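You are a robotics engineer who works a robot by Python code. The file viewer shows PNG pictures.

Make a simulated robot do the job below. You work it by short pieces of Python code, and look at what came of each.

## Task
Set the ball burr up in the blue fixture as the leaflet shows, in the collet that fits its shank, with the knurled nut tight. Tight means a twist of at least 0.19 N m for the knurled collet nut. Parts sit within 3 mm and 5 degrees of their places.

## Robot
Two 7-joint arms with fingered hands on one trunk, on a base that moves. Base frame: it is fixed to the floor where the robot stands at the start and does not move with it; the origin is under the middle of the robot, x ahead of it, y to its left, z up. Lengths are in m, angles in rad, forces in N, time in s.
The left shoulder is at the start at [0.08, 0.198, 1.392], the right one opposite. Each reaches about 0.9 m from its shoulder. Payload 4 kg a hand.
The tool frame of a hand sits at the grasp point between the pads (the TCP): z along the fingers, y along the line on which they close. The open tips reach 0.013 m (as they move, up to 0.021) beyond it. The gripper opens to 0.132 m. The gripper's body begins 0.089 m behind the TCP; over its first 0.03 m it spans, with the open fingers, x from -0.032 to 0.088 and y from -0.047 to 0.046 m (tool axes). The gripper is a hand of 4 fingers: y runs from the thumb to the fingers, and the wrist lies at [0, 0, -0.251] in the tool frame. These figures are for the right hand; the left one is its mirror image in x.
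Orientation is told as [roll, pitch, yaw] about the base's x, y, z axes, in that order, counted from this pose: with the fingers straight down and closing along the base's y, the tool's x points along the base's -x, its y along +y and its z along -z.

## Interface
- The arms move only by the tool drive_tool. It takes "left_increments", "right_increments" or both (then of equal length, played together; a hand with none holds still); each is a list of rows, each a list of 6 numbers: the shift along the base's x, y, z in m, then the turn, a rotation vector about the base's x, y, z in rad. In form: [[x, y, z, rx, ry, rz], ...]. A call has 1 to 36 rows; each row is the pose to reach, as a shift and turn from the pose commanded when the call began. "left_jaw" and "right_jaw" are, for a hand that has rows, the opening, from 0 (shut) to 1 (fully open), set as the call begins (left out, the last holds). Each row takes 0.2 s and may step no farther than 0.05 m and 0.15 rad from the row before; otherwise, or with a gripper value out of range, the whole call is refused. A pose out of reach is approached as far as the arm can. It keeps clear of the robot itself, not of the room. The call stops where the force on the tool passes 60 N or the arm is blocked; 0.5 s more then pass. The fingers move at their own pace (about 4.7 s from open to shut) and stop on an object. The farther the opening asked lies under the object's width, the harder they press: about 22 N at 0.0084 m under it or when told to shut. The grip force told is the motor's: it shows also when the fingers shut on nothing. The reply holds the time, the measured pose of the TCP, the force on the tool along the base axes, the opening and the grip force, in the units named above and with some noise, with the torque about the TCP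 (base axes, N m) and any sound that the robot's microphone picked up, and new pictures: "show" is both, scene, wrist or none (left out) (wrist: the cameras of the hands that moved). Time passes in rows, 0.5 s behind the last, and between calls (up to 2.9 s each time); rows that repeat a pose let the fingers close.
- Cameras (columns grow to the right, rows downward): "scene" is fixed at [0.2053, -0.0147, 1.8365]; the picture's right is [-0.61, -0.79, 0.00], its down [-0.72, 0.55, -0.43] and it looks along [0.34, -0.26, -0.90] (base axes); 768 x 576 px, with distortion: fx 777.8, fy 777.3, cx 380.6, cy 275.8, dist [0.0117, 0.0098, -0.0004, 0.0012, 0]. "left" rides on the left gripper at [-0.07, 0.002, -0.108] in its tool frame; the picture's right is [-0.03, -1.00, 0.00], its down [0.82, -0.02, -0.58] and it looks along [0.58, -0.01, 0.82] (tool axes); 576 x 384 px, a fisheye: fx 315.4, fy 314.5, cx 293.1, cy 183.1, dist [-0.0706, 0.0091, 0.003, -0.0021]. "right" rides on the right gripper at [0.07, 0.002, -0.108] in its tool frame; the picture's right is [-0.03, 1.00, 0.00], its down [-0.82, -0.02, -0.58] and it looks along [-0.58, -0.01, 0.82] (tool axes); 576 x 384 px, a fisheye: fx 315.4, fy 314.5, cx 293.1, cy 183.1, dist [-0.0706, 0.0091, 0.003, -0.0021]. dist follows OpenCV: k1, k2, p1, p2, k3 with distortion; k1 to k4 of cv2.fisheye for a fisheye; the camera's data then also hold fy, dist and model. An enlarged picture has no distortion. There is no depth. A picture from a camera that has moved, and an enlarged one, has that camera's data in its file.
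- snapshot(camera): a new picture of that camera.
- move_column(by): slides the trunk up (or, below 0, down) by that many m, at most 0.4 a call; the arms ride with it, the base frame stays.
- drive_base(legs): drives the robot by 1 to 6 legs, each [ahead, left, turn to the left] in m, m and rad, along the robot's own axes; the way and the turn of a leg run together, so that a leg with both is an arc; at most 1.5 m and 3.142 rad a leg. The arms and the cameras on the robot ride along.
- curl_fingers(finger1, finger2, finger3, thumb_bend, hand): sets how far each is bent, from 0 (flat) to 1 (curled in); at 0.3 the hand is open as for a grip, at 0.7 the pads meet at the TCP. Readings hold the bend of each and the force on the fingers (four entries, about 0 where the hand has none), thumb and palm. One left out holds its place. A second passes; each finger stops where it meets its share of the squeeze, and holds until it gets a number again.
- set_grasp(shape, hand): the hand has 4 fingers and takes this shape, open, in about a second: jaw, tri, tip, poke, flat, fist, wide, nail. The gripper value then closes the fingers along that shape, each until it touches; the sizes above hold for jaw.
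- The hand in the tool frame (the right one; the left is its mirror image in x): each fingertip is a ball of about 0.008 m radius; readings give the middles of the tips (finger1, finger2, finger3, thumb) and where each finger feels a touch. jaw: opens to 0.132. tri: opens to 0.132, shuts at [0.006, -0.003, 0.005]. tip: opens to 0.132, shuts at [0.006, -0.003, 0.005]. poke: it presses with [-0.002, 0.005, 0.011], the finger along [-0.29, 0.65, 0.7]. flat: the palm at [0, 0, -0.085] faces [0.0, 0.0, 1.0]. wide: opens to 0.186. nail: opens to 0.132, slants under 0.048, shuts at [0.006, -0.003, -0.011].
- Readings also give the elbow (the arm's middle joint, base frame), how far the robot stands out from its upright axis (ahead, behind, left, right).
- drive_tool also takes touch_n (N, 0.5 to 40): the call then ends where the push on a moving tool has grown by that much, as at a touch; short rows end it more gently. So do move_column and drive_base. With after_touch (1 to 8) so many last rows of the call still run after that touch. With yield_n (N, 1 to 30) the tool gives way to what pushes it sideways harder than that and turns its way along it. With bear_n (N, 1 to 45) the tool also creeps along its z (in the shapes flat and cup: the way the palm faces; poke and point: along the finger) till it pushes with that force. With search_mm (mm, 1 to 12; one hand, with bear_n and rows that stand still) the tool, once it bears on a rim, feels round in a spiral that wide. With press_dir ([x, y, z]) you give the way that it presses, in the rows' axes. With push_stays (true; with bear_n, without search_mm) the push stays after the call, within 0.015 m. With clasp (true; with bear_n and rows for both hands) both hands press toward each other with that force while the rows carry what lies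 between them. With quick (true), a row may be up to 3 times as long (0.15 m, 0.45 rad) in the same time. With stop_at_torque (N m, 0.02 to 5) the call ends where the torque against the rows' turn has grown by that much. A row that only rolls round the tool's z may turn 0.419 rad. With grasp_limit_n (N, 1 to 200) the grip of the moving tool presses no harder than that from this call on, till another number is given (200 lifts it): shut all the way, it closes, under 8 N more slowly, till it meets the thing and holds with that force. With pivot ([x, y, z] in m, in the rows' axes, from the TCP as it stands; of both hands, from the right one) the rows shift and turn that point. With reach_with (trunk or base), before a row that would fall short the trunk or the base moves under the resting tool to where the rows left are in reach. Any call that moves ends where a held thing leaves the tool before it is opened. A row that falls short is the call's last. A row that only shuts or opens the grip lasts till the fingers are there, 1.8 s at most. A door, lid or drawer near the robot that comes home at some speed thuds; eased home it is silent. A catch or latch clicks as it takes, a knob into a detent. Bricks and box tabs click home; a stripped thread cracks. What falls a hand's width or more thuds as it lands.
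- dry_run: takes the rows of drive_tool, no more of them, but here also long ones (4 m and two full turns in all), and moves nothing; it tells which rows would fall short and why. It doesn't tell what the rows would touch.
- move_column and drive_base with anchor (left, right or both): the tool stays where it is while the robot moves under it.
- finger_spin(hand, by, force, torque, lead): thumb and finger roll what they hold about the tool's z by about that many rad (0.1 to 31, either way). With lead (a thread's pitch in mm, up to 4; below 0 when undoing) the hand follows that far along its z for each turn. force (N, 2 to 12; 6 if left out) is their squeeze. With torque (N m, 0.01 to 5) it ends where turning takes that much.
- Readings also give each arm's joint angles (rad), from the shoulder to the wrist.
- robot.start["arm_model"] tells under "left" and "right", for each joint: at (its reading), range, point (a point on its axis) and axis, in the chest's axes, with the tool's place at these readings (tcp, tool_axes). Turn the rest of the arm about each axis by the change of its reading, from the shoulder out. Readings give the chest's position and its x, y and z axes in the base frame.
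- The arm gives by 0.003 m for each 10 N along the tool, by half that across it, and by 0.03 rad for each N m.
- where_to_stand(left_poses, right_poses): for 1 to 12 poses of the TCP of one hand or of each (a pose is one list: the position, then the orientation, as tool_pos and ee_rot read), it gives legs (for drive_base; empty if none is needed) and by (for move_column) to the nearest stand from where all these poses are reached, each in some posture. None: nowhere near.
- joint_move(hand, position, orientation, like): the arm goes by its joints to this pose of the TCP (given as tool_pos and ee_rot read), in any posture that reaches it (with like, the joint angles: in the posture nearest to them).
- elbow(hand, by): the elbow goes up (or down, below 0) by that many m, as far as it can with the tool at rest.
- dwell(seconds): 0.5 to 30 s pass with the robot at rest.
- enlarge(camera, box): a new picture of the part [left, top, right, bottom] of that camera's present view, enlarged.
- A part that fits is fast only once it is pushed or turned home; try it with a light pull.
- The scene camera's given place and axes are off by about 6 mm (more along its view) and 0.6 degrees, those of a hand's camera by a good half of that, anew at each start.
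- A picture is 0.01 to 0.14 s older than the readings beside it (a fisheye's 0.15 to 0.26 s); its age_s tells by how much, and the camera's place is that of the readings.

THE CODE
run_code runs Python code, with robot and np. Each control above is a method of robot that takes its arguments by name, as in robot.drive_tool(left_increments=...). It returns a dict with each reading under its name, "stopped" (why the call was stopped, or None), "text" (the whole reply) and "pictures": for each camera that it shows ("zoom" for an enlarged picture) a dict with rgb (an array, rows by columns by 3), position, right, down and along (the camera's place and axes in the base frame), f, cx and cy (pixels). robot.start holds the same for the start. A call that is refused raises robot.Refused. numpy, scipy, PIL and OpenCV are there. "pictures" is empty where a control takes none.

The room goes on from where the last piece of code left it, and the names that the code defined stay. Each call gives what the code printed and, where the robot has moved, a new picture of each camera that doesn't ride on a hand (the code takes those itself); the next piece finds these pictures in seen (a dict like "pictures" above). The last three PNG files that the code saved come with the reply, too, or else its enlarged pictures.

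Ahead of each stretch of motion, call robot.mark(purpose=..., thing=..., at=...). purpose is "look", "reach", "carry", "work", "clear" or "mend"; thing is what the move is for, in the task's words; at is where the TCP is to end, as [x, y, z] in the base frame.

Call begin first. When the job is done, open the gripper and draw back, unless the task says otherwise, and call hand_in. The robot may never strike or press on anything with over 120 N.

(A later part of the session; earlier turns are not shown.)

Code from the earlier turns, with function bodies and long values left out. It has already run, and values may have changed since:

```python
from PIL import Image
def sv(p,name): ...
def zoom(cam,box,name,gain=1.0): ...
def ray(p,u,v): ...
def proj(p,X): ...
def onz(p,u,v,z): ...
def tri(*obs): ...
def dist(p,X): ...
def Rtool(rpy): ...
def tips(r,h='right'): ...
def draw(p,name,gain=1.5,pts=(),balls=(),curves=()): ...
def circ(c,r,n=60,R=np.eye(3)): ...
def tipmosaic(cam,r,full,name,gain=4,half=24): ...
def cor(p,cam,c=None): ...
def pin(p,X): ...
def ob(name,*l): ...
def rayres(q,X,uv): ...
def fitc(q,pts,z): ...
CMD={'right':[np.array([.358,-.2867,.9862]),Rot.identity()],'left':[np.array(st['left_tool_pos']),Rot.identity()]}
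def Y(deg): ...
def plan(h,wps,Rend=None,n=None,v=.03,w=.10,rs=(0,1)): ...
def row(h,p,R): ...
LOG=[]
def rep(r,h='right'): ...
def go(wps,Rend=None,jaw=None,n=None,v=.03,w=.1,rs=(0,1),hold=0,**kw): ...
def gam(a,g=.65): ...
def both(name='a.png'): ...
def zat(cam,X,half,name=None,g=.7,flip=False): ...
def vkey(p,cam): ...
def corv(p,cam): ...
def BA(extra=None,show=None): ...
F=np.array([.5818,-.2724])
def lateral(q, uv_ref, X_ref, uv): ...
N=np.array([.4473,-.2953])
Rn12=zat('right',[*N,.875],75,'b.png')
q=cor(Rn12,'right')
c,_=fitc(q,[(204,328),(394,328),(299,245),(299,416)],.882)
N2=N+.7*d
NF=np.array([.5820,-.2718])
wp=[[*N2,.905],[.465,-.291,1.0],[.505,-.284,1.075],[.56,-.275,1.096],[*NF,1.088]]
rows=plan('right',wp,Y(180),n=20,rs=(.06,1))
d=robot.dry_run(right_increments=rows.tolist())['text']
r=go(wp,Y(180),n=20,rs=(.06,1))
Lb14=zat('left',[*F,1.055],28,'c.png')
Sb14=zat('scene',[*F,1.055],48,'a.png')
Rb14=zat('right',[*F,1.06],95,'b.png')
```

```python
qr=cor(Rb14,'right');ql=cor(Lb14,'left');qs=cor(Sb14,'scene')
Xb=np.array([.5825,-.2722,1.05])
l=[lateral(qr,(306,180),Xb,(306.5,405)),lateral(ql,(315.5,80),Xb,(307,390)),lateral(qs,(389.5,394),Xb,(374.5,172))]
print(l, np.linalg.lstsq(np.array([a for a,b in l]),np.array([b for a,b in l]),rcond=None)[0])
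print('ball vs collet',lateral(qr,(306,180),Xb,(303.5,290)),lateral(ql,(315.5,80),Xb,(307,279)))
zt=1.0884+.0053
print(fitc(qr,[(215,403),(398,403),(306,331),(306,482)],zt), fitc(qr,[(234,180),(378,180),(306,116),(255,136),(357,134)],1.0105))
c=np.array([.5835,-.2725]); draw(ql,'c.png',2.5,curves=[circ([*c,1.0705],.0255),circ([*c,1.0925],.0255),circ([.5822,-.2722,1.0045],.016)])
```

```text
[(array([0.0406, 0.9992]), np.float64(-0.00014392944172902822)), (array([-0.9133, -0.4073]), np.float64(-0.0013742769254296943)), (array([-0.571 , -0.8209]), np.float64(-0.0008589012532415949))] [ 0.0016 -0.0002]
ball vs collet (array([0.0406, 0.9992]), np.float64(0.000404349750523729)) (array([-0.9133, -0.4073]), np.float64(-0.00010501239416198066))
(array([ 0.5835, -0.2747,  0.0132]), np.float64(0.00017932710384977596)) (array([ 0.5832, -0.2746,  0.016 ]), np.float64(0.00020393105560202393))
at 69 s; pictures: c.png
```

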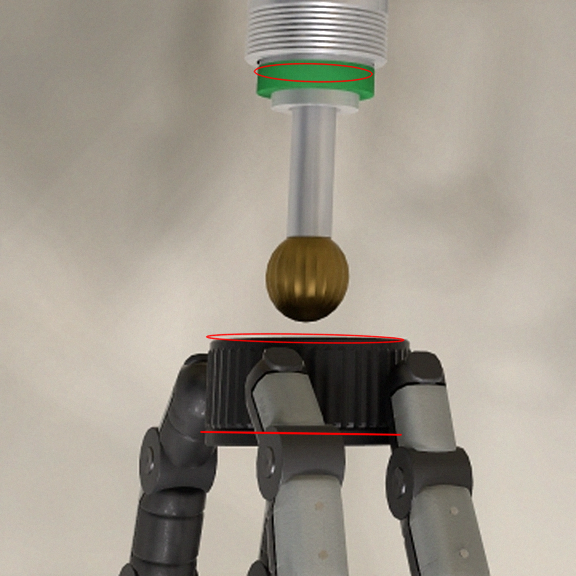

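```python
NF2=NF+[-.0014,.0003]
r=go([[*NF2,1.078],[*NF2,1.008]],n=20,touch_n=3)
Lb15=zat('left',[*F,1.01],24,'c.png'); Sb15=zat('scene',[*F,1.01],48,'a.png'); Rb15=zat('right',[*F,1.02],105,'b.png')
```

```text
t 73.4 stopped stopped in row 20 (right hand): the force on the tool changed by as much as was asked; the commanded pose now lies on the row's line, as far along as the tool got
  tool_pos [0.5818, -0.2725, 1.0129]
  ee_rot [0.002, -0.003, 3.139]
  force [-0.9, -0.4, 0.2]
  ft_torque [0.02, 0.01, -0.01]
  width 0.0353
  finger_force 8.2
  finger forces [6.7, 7.5, 6.1, 0.1, 8.2, 0.0]
  fingertips [[0.018, 0.0264, 0.0043], [-0.0187, 0.0256, 0.0055], [-0.0182, -0.0228, 0.0055], [0.0175, -0.0253, 0.0045]]
  > right_touch: [[0.0146, 0.0203, 0.0048], [-0.0156, 0.0209, 0.0054], [-0.0151, -0.019, 0.0053], [0.0157, -0.02, 0.0053]]
  > right joints allow a turn about the tool's z of: [5.934, -0.524]
  > stopped in row 20 (right hand): the force on the tool changed by as much as was asked; the commanded pose now lies on the row's line, as far along as the tool got
  cmd [ 0.5818 -0.2725  1.0129]
at 73 s; pictures: scene, c.png, a.png, b.png
```

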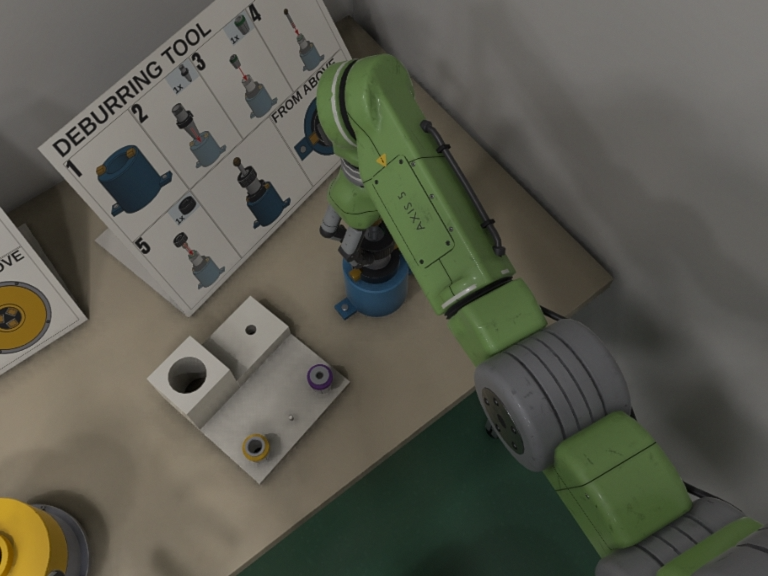

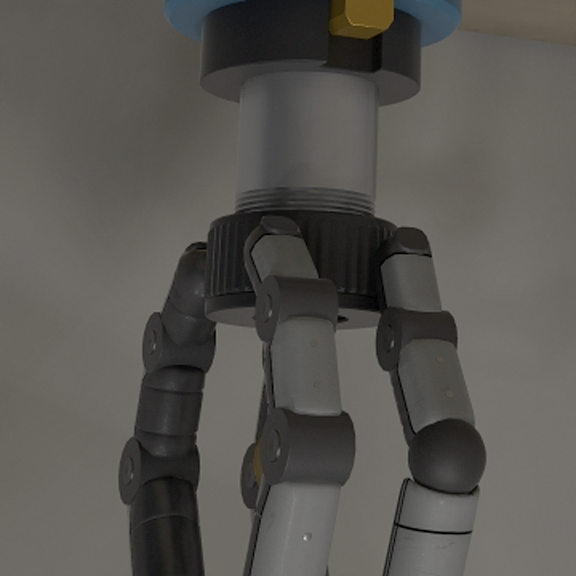

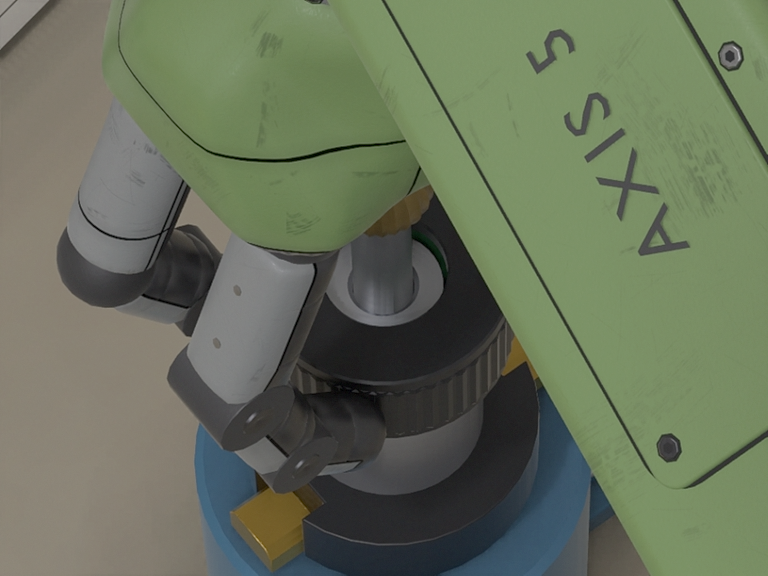

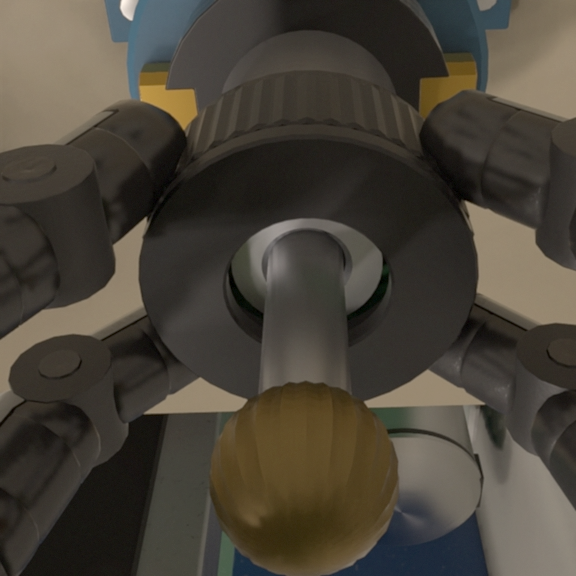

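```python
robot.mark(purpose='work',thing='knurled nut',at=[.5818,-.2725,1.009])
def roll(total,n,ease=True,**kw):
    t=np.arange(1,n+1)/n; s=.75*t+.25*(.5-.5*np.cos(np.pi*t)) if ease else t
    rows=np.zeros((n,6)); rows[:,5]=s*total
    r=robot.drive_tool(right_increments=rows.tolist(),**kw); rep(r); print('  joints',r['right_joint angles']); return r
try:
    r=roll(-5.76,24,pivot=[0,-.0007,0],bear_n=4,stop_at_torque=.25)
except robot.Refused as e:
    print('refused',e)
Lb16=zat('left',[*F,1.01],24,'c.png'); Rb16=zat('right',[*F,1.02],105,'b.png')
```

```text
t 78.6 stopped None
  tool_pos [0.5805, -0.272, 1.0118]
  ee_rot [-0.001, 0.0, -2.623]
  force [-1.2, -0.6, 2.5]
  ft_torque [-0.05, -0.05, 0.03]
  width 0.0358
  finger_force 8.1
  finger forces [6.8, 7.7, 6.2, 0.0, 8.1, 0.0]
  fingertips [[0.018, 0.0264, 0.0043], [-0.0187, 0.0256, 0.0055], [-0.0182, -0.0228, 0.0055], [0.019, -0.0247, 0.005]]
  > right_touch: [[0.0146, 0.0215, 0.0044], [-0.0155, 0.0209, 0.0053], [-0.0154, -0.0192, 0.0051], [0.0164, -0.0186, 0.0052]]
  > right joints allow a turn about the tool's z of: [0.175, -6.283]
  joints [0.148, 0.534, 0.126, 1.384, 1.906, 2.794, 2.81]
at 79 s; pictures: scene, c.png, b.png
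```

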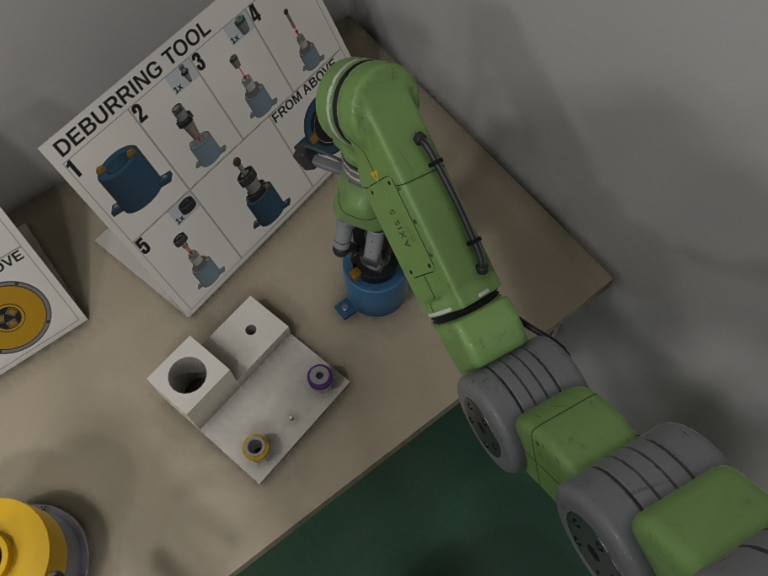

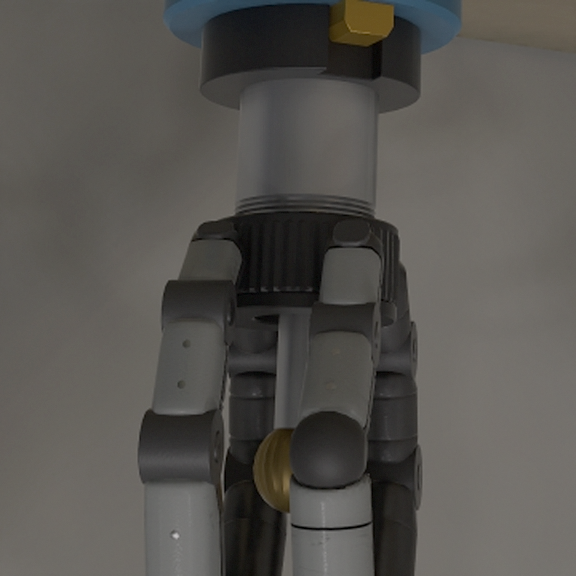

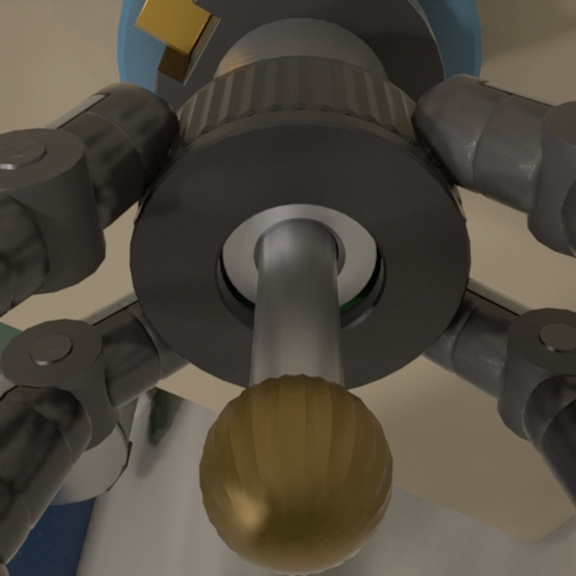

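```python
Z=[[0]*6]
def regrip(back=5.76):
    r=robot.drive_tool(right_increments=Z,right_jaw=.38); print('open',r['right_width'],r['right_finger forces']); assert r['right_width']>.046
    r=roll(back,16)
    assert not r['stopped']
    r=robot.drive_tool(right_increments=Z,right_jaw=0); rep(r); return r
r=regrip()
assert sorted(r['right_finger forces'])[-4]>1.5
r=roll(-5.76,24,bear_n=2,stop_at_torque=.15)
Lb17=zat('left',[*F,1.01],24,'c.png'); Rb17=zat('right',[*F,1.02],105,'b.png')
```

```text
open 0.0496 [0.0, 0.0, 0.0, 0.0, 0.0, 0.0]
t 83.4 stopped None
  tool_pos [0.5808, -0.2721, 1.0101]
  ee_rot [0.002, 0.001, -3.139]
  force [0.3, 0.9, -0.8]
  ft_torque [0.0, 0.03, -0.01]
  width 0.0498
  finger_force 0.1
  finger forces [0.1, 0.0, 0.0, 0.1, 0.0, 0.1]
  fingertips [[0.0189, 0.0334, 0.0053], [-0.0183, 0.0332, 0.0051], [-0.0182, -0.0334, 0.0052], [0.0187, -0.0317, 0.0049]]
  > right joints allow a turn about the tool's z of: [5.934, -0.524]
  joints [0.148, 0.173, 1.054, 0.588, 2.311, 2.283, -2.552]
t 84.9 stopped None
  tool_pos [0.5815, -0.2734, 1.0108]
  ee_rot [0.002, 0.0, 3.14]
  force [-0.4, -0.7, 1.0]
  ft_torque [0.01, 0.02, 0.02]
  width 0.0352
  finger_force 5.4
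  finger forces [4.7, 5.5, 4.6, 0.0, 4.5, 0.1]
  fingertips [[0.0182, 0.0254, 0.0048], [-0.0177, 0.026, 0.0055], [-0.0172, -0.0237, 0.0051], [0.0192, -0.0246, 0.0048]]
  > right_mean force: [0.03, -0.1, 0.17]
  > right_touch: [[0.0145, 0.0216, 0.0051], [-0.015, 0.0202, 0.0054], [-0.0153, -0.0185, 0.0047], [0.0168, -0.0195, 0.0049]]
  > right joints allow a turn about the tool's z of: [5.934, -0.524]
t 90.1 stopped None
  tool_pos [0.5813, -0.2731, 1.0082]
  ee_rot [0.002, -0.003, -2.623]
  force [-2.5, -3.2, 0.3]
  ft_torque [0.03, -0.06, 0.05]
  width 0.0347
  finger_force 7.6
  finger forces [7.7, 8.1, 7.1, 0.1, 7.2, 0.0]
  fingertips [[0.0175, 0.0249, 0.0046], [-0.0176, 0.0253, 0.0048], [-0.0172, -0.0237, 0.0051], [0.0192, -0.0246, 0.0048]]
  > right_touch: [[0.0147, 0.0213, 0.0051], [-0.0164, 0.0194, 0.0052], [-0.0152, -0.0199, 0.0048], [0.0166, -0.0208, 0.0047]]
  > right joints allow a turn about the tool's z of: [0.175, -6.283]
  joints [0.148, 0.543, 0.096, 1.4, 1.915, 2.782, 2.82]
at 90 s; pictures: scene, c.png, b.png
```

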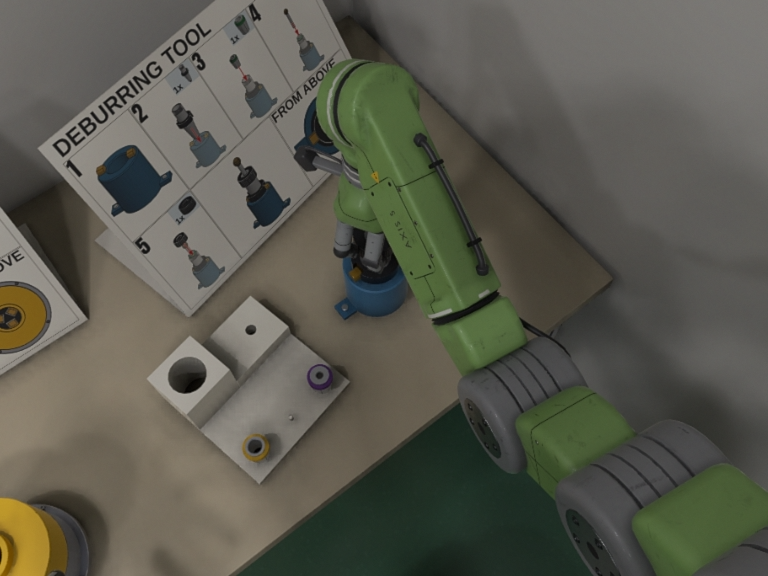

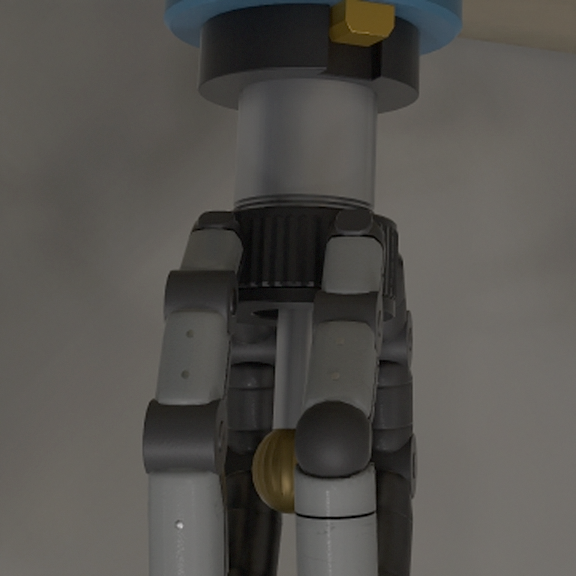

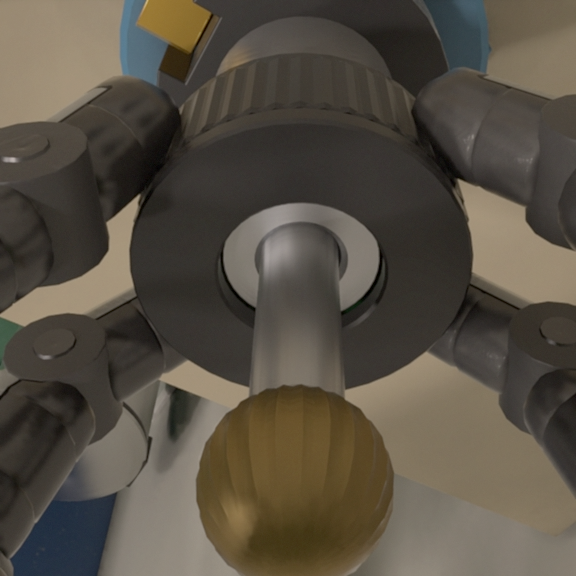

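```python
r=regrip()
assert sorted(r['right_finger forces'])[-4]>1.5
off=np.mean(np.array(r['right_fingertips'])[:,1]); print(off)
r=roll(-5.76,32,bear_n=2,stop_at_torque=.15,pivot=[0,-float(np.clip(off,-.001,.001)),0])
Lb18=zat('left',[*F,1.01],24,'c.png'); Rb18=zat('right',[*F,1.02],105,'b.png')
```

```text
open 0.0493 [0.1, 0.0, 0.0, 0.0, 0.0, 0.1]
t 95.0 stopped None
  tool_pos [0.5823, -0.2721, 1.0089]
  ee_rot [-0.001, -0.003, -3.139]
  force [0.8, 0.1, 0.1]
  ft_torque [0.03, -0.04, -0.03]
  width 0.0498
  finger_force 0.2
  finger forces [0.0, 0.0, 0.1, 0.1, 0.1, 0.0]
  fingertips [[0.0185, 0.0328, 0.0054], [-0.0176, 0.0332, 0.0051], [-0.018, -0.0334, 0.005], [0.018, -0.0328, 0.0056]]
  > right joints allow a turn about the tool's z of: [5.934, -0.524]
  joints [0.148, 0.182, 1.021, 0.62, 2.304, 2.299, -2.562]
t 97.0 stopped None
  tool_pos [0.5822, -0.2723, 1.0086]
  ee_rot [0.0, -0.003, 3.14]
  force [1.3, -2.2, -1.3]
  ft_torque [-0.01, 0.0, 0.02]
  width 0.0338
  finger_force 5.9
  finger forces [6.4, 5.3, 3.8, 0.0, 5.3, 0.0]
  fingertips [[0.0176, 0.0261, 0.0043], [-0.0178, 0.0264, 0.0049], [-0.0184, -0.0242, 0.0043], [0.018, -0.025, 0.005]]
  > right_mean force: [0.13, -0.42, 0.18]
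  > right_touch: [[0.0155, 0.0212, 0.005], [-0.0161, 0.0204, 0.005], [-0.0149, -0.0188, 0.0059], [0.0152, -0.0202, 0.0048]]
  > right joints allow a turn about the tool's z of: [5.934, -0.524]
0.0008250000000000011
t 103.9 stopped None
  tool_pos [0.5806, -0.2732, 1.0057]
  ee_rot [0.002, 0.003, -2.623]
  force [1.3, -3.0, 3.0]
  ft_torque [-0.03, -0.03, 0.07]
  width 0.0345
  finger_force 8.5
  finger forces [9.0, 8.8, 8.0, 0.1, 8.1, 0.0]
  fingertips [[0.0181, 0.0261, 0.0049], [-0.0178, 0.0264, 0.0049], [-0.0171, -0.0241, 0.0055], [0.018, -0.025, 0.005]]
  > right_touch: [[0.0153, 0.0216, 0.0051], [-0.0161, 0.021, 0.005], [-0.0148, -0.0185, 0.005], [0.0158, -0.02, 0.0048]]
  > right joints allow a turn about the tool's z of: [0.175, -6.283]
  joints [0.148, 0.543, 0.08, 1.414, 1.934, 2.766, 2.836]
at 104 s; pictures: scene, c.png, b.png
```

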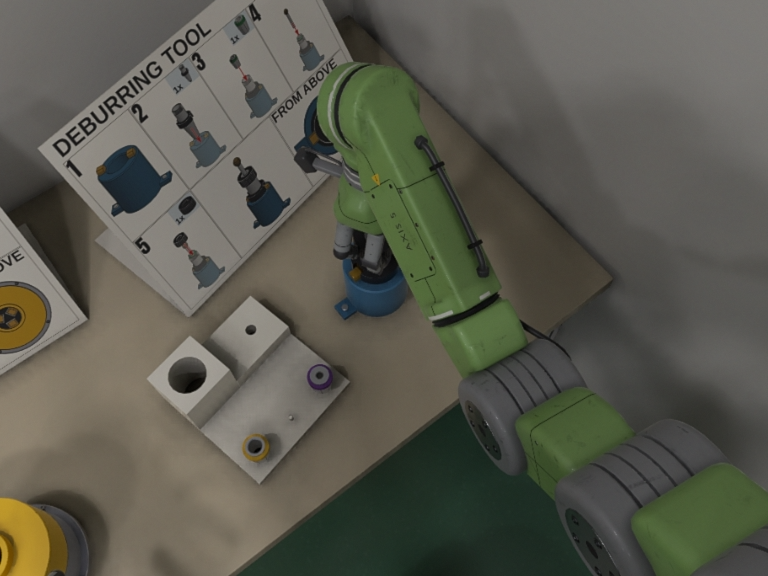

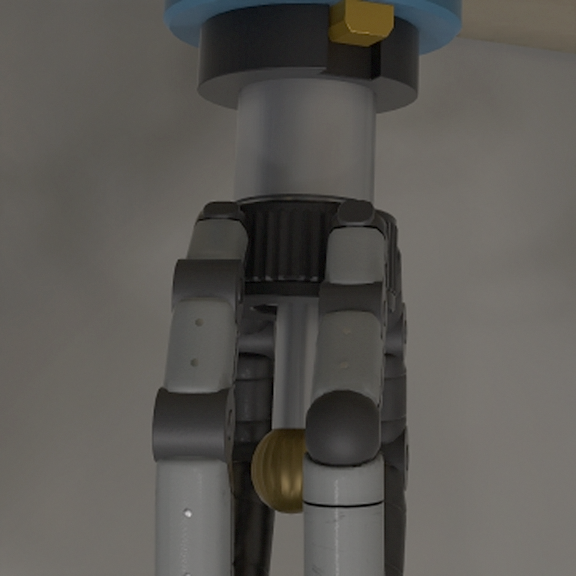

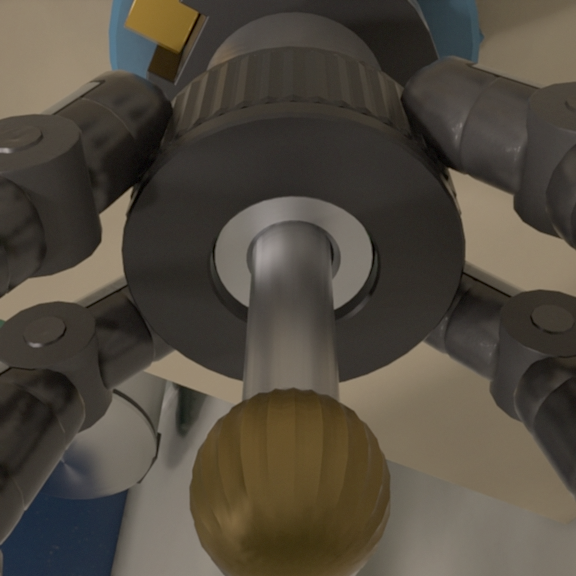

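```python
r=robot.drive_tool(right_increments=Z,right_jaw=.38); assert r['right_width']>.046
n=16;t=np.arange(1,n+1)/n; s=.75*t+.25*(.5-.5*np.cos(np.pi*t)); rows=np.zeros((n,6)); rows[:,5]=s*5.76; rows[:,2]=s*.003
try: r=robot.drive_tool(right_increments=rows.tolist())
except robot.Refused as e:
    print('refused',e); rows[:,5]=.14+s*5.62; rows[:,2]=.003; rows=np.vstack([[0,0,.003,0,0,.14],rows]); r=robot.drive_tool(right_increments=rows.tolist())
assert not r['stopped']
r=robot.drive_tool(right_increments=Z,right_jaw=0); rep(r)
assert sorted(r['right_finger forces'])[-4]>1.5
off=np.mean(np.array(r['right_fingertips'])[:,1]); print(off)
r=roll(-5.76,36,bear_n=2,stop_at_torque=.17,pivot=[0,-float(np.clip(off,-.001,.001)),0])
Lb19=zat('left',[*F,1.01],24,'c.png'); Rb19=zat('right',[*F,1.02],105,'b.png')
```

```text
t 110.4 stopped None
  tool_pos [0.5806, -0.272, 1.0085]
  ee_rot [-0.002, -0.003, 3.14]
  force [-0.4, -0.6, -0.8]
  ft_torque [0.04, 0.03, 0.06]
  width 0.0335
  finger_force 7.7
  finger forces [7.6, 7.3, 6.0, 0.0, 6.7, 0.1]
  fingertips [[0.0173, 0.026, 0.0053], [-0.0181, 0.0257, 0.0049], [-0.0184, -0.0228, 0.0051], [0.0188, -0.0256, 0.0053]]
  > right_mean force: [0.16, -0.44, -0.12]
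  > right_touch: [[0.0151, 0.0212, 0.0047], [-0.0158, 0.0207, 0.0054], [-0.015, -0.0189, 0.0053], [0.0172, -0.0199, 0.0052]]
  > right joints allow a turn about the tool's z of: [5.934, -0.524]
0.0008249999999999985
t 118.1 stopped None
  tool_pos [0.58, -0.2729, 1.0072]
  ee_rot [0.0, -0.001, -2.625]
  force [2.1, -2.3, 0.8]
  ft_torque [0.0, -0.03, 0.02]
  width 0.0339
  finger_force 7.9
  finger forces [9.5, 9.2, 6.7, 0.0, 8.6, 0.1]
  fingertips [[0.0179, 0.0261, 0.006], [-0.0181, 0.0257, 0.0049], [-0.0184, -0.0228, 0.0051], [0.0179, -0.024, 0.005]]
  > right_touch: [[0.0152, 0.0223, 0.0065], [-0.016, 0.0202, 0.005], [-0.0148, -0.0183, 0.0051], [0.0158, -0.0192, 0.0046]]
  > right joints allow a turn about the tool's z of: [0.175, -6.283]
  joints [0.148, 0.546, 0.077, 1.417, 1.913, 2.787, 2.819]
at 118 s; pictures: scene, c.png, b.png
```

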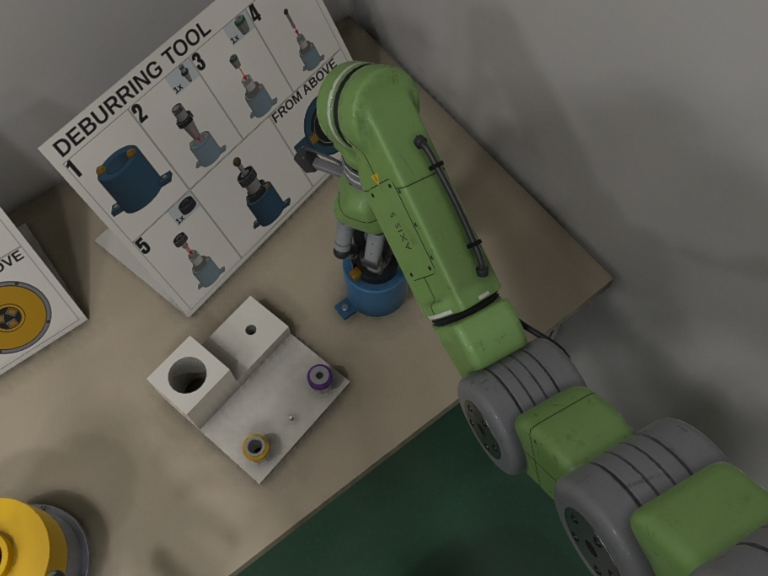

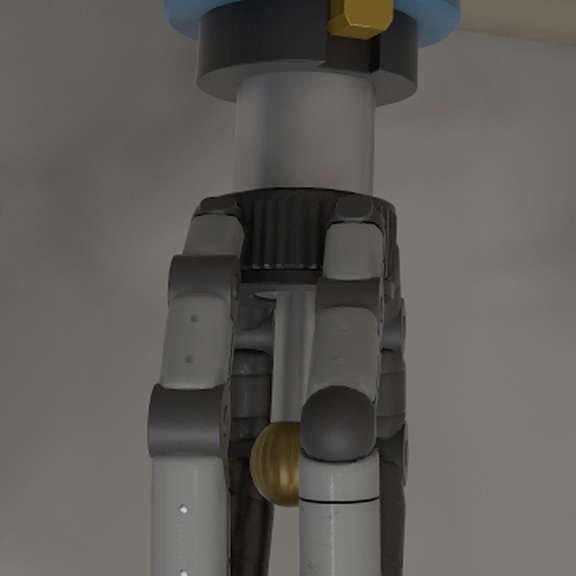

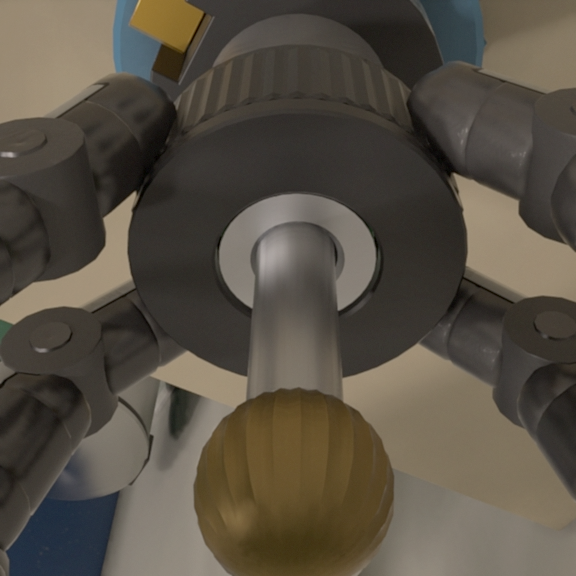

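```python
r=regrip()
assert sorted(r['right_finger forces'])[-4]>1.5
off=np.mean(np.array(r['right_fingertips'])[:,1]); print(off)
r=roll(-5.4,36,bear_n=2,stop_at_torque=.17,pivot=[0,-float(np.clip(off,-.001,.001)),0])
Lb20=zat('left',[*F,1.01],24,'c.png'); Rb20=zat('right',[*F,1.02],105,'b.png')
```

```text
open 0.0504 [0.0, 0.0, 0.1, 0.1, 0.0, 0.0]
t 122.8 stopped None
  tool_pos [0.5798, -0.2712, 1.0061]
  ee_rot [0.003, -0.006, -3.137]
  force [-0.4, -0.2, -0.3]
  ft_torque [0.0, 0.0, -0.01]
  width 0.0503
  finger_force 0.1
  finger forces [0.0, 0.1, 0.0, 0.0, 0.1, 0.0]
  fingertips [[0.0173, 0.0326, 0.0059], [-0.018, 0.0334, 0.0059], [-0.0179, -0.0332, 0.0051], [0.0188, -0.0334, 0.0049]]
  > right joints allow a turn about the tool's z of: [5.934, -0.524]
  joints [0.147, 0.182, 1.0, 0.644, 2.292, 2.309, -2.569]
t 124.5 stopped None
  tool_pos [0.5795, -0.2722, 1.0065]
  ee_rot [0.001, -0.003, 3.141]
  force [-1.1, 0.2, -0.2]
  ft_torque [-0.03, -0.09, 0.01]
  width 0.0347
  finger_force 6.0
  finger forces [5.0, 5.2, 4.5, 0.1, 5.4, 0.0]
  fingertips [[0.0182, 0.0269, 0.0048], [-0.0176, 0.0256, 0.0052], [-0.0177, -0.0232, 0.0052], [0.0186, -0.0248, 0.0048]]
  > right_mean force: [0.02, -0.16, 0.06]
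  > right_touch: [[0.0156, 0.0215, 0.0052], [-0.0157, 0.0211, 0.0051], [-0.0153, -0.018, 0.0051], [0.0157, -0.019, 0.0048]]
  > right joints allow a turn about the tool's z of: [5.934, -0.524]
0.0011250000000000019
t 128.2 stopped stopped in row 16 (right hand): the torque grew by the amount asked; the commanded pose is now the measured one
  tool_pos [0.5824, -0.2731, 1.0059]
  ee_rot [-0.004, -0.005, 1.058]
  force [5.0, 1.2, 1.3]
  ft_torque [0.02, -0.02, -0.21]
  width 0.0351
  finger_force 7.9
  finger forces [6.1, 10.3, 6.4, 0.0, 10.0, 0.0]
  fingertips [[0.0182, 0.0257, 0.0053], [-0.0182, 0.025, 0.005], [-0.0177, -0.0232, 0.0052], [0.0186, -0.0248, 0.0048]]
  > right_touch: [[0.0143, 0.0218, 0.0052], [-0.0147, 0.0198, 0.005], [-0.014, -0.0186, 0.0048], [0.0153, -0.0202, 0.0051]]
  > right joints allow a turn about the tool's z of: [3.84, -2.618]
  > stopped in row 16 (right hand): the torque grew by the amount asked; the commanded pose is now the measured one
  joints [0.148, 0.284, 0.672, 0.977, 2.164, 2.494, -0.614]
at 128 s; pictures: scene, c.png, b.png
```

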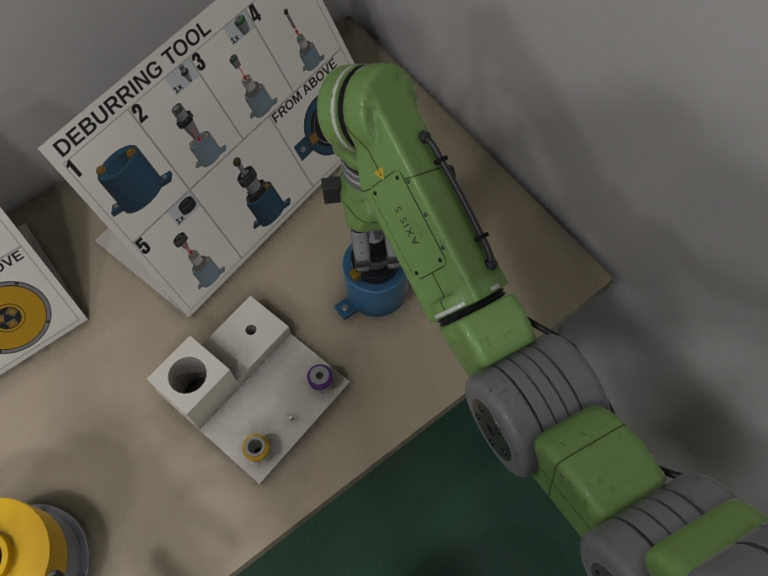

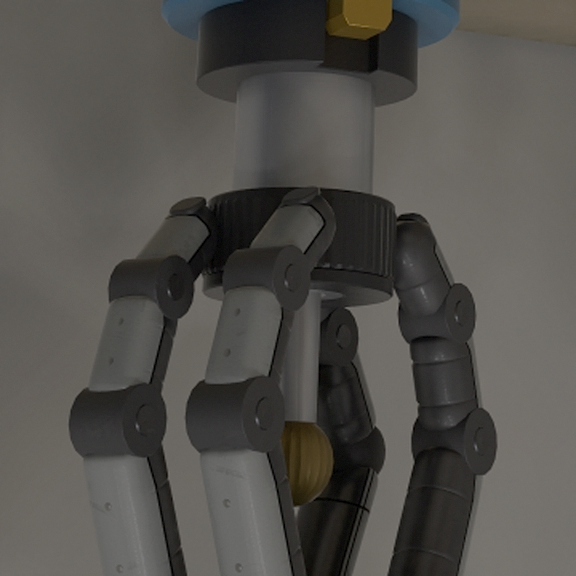

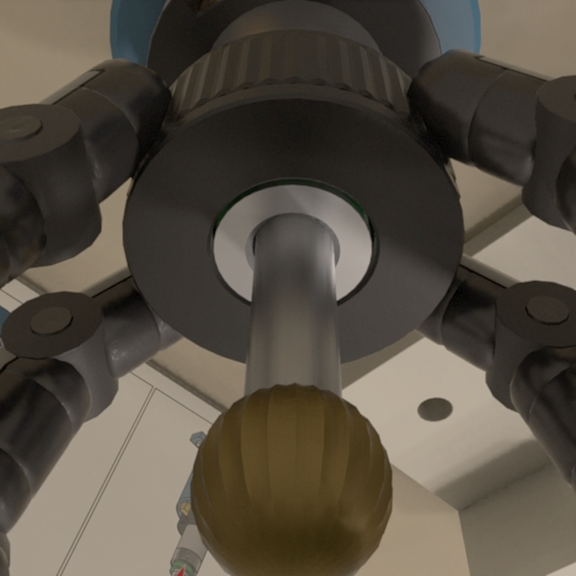

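```python
r=roll(-.36,30,ease=False,stop_at_torque=.55)
Rb21=zat('right',[*F,1.02],105,'b.png')
```

```text
t 133.9 stopped stopped in row 17 (right hand): the torque grew by the amount asked; the commanded pose is now the measured one
  tool_pos [0.5818, -0.2726, 1.0051]
  ee_rot [-0.007, -0.003, 0.907]
  force [2.4, -0.8, 0.9]
  ft_torque [0.03, -0.04, 0.36]
  width 0.0339
  finger_force 7.8
  finger forces [12.6, 7.1, 13.5, 0.1, 8.7, 0.0]
  fingertips [[0.018, 0.0241, 0.0046], [-0.0182, 0.025, 0.005], [-0.0177, -0.0232, 0.0052], [0.0202, -0.0234, 0.0043]]
  > right_touch: [[0.0153, 0.0217, 0.0048], [-0.0145, 0.0208, 0.0053], [-0.0158, -0.0195, 0.0053], [0.016, -0.0218, 0.005]]
  > right joints allow a turn about the tool's z of: [3.665, -2.793]
  > stopped in row 17 (right hand): the torque grew by the amount asked; the commanded pose is now the measured one
  joints [0.15, 0.295, 0.644, 1.0, 2.155, 2.501, -0.471]
at 134 s; pictures: scene, b.png
```

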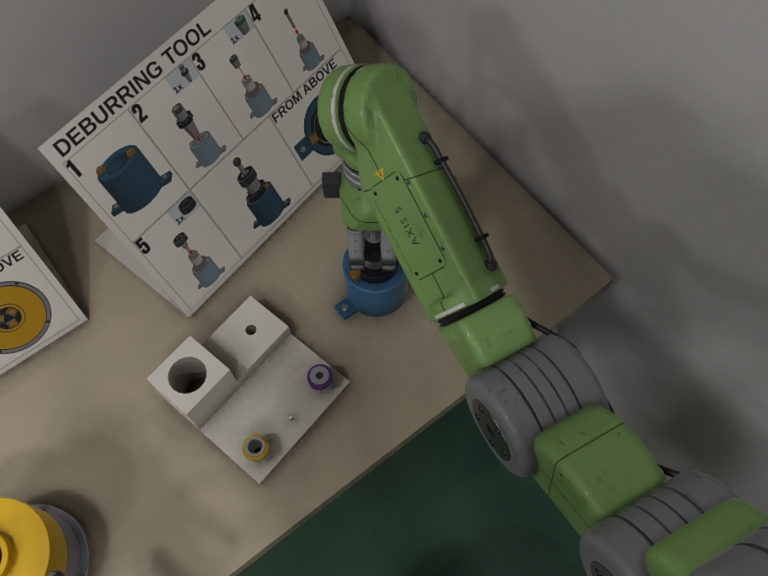

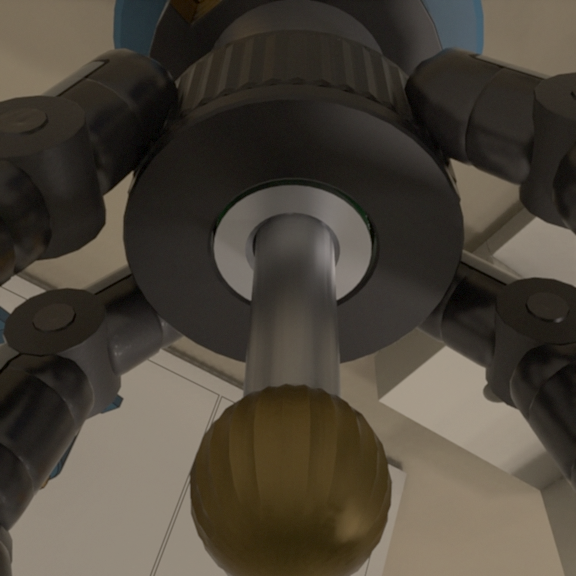

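```python
print({l for x in LOG for l in x['text'].split('\n') if 'sound' in l or 'heard' in l or 'crack' in l or 'thud' in l or 'click' in l})
CMD['right']=[np.array([.5818,-.2726,1.0053]),Y(52)]
wp=[[.5818,-.2726,1.06],[.572,-.274,1.095],[.48,-.29,1.10]]
d=robot.dry_run(right_increments=plan('right',wp,n=10).tolist())['text']; print(d); assert d.startswith('every')
robot.mark(purpose='clear',thing='knurled nut',at=wp[-1])
r=robot.drive_tool(right_increments=Z,right_jaw=.42); rep(r); assert r['right_width']>.05
r=go(wp,n=10,jaw=.8)
Lb22=zat('left',[*F,1.0],45,'c.png'); Sb22=zat('scene',[*F,.98],62,'a.png'); Rb22=zat('right',[*F,1.0],90,'b.png')
ql=cor(Lb22,'left'); Image.fromarray(gam(ql['rgb'],.55)[::-1,::-1]).save('c.png')
```

```text
set()
every row is in reach
right fingertips at the last pose, as now bent (base frame): [[0.45, -0.289, 1.095], [0.472, -0.261, 1.095], [0.509, -0.291, 1.095], [0.487, -0.321, 1.095]]
t 135.1 stopped None
  tool_pos [0.5819, -0.2738, 1.0057]
  ee_rot [-0.006, -0.002, 0.897]
  force [0.1, 0.6, 1.0]
  ft_torque [0.03, 0.01, 0.01]
  width 0.0554
  finger_force 0.1
  finger forces [0.0, 0.1, 0.0, 0.1, 0.0, 0.0]
  fingertips [[0.0177, 0.0356, 0.0053], [-0.0185, 0.0356, 0.0045], [-0.0178, -0.0367, 0.005], [0.0183, -0.0349, 0.0054]]
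  > right_mean force: [1.03, 0.37, 0.54]
  > right joints allow a turn about the tool's z of: [3.665, -2.793]
t 137.7 stopped None
  tool_pos [0.4816, -0.2897, 1.1008]
  ee_rot [-0.006, -0.004, 0.897]
  force [0.4, 1.0, -0.2]
  ft_torque [0.02, -0.02, 0.01]
  width 0.1048
  finger_force 0.0
  finger forces [0.0, 0.0, 0.0, 0.1, 0.0, 0.1]
  fingertips [[0.0173, 0.0614, 0.0046], [-0.0183, 0.0613, 0.0049], [-0.0179, -0.0598, 0.0062], [0.0193, -0.061, 0.0051]]
  > right joints allow a turn about the tool's z of: [3.84, -2.269]
  cmd [ 0.48 -0.29  1.1 ]
at 138 s; pictures: scene, a.png, b.png, c.png
```

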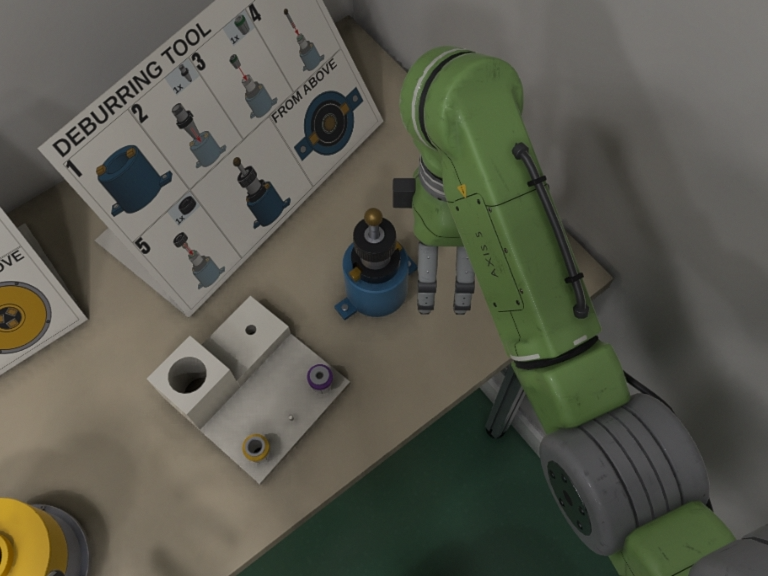

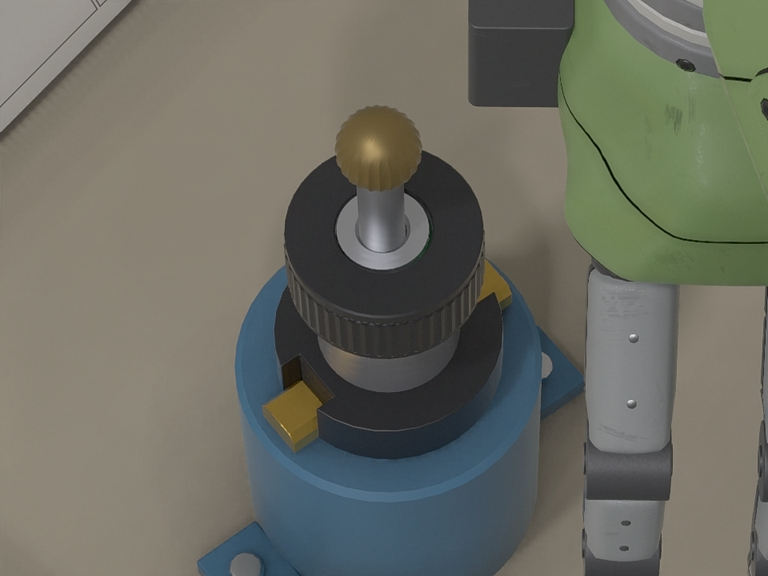

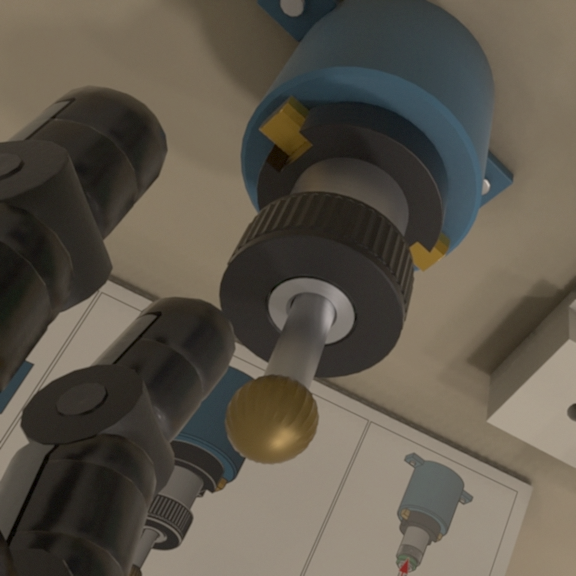

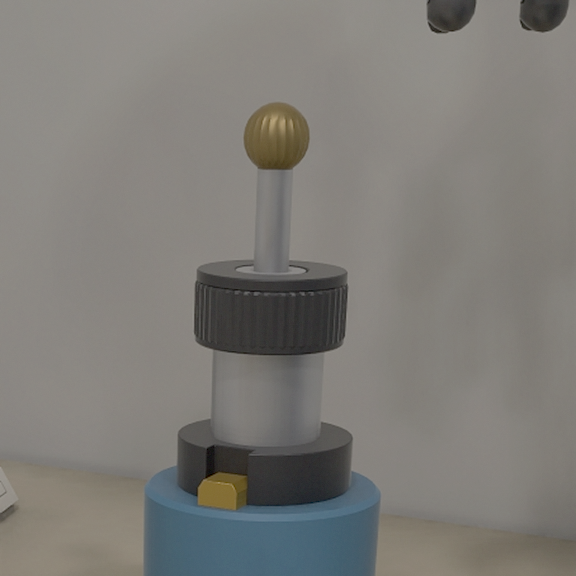

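Request:
hand_in()

```text
Handed in.
```

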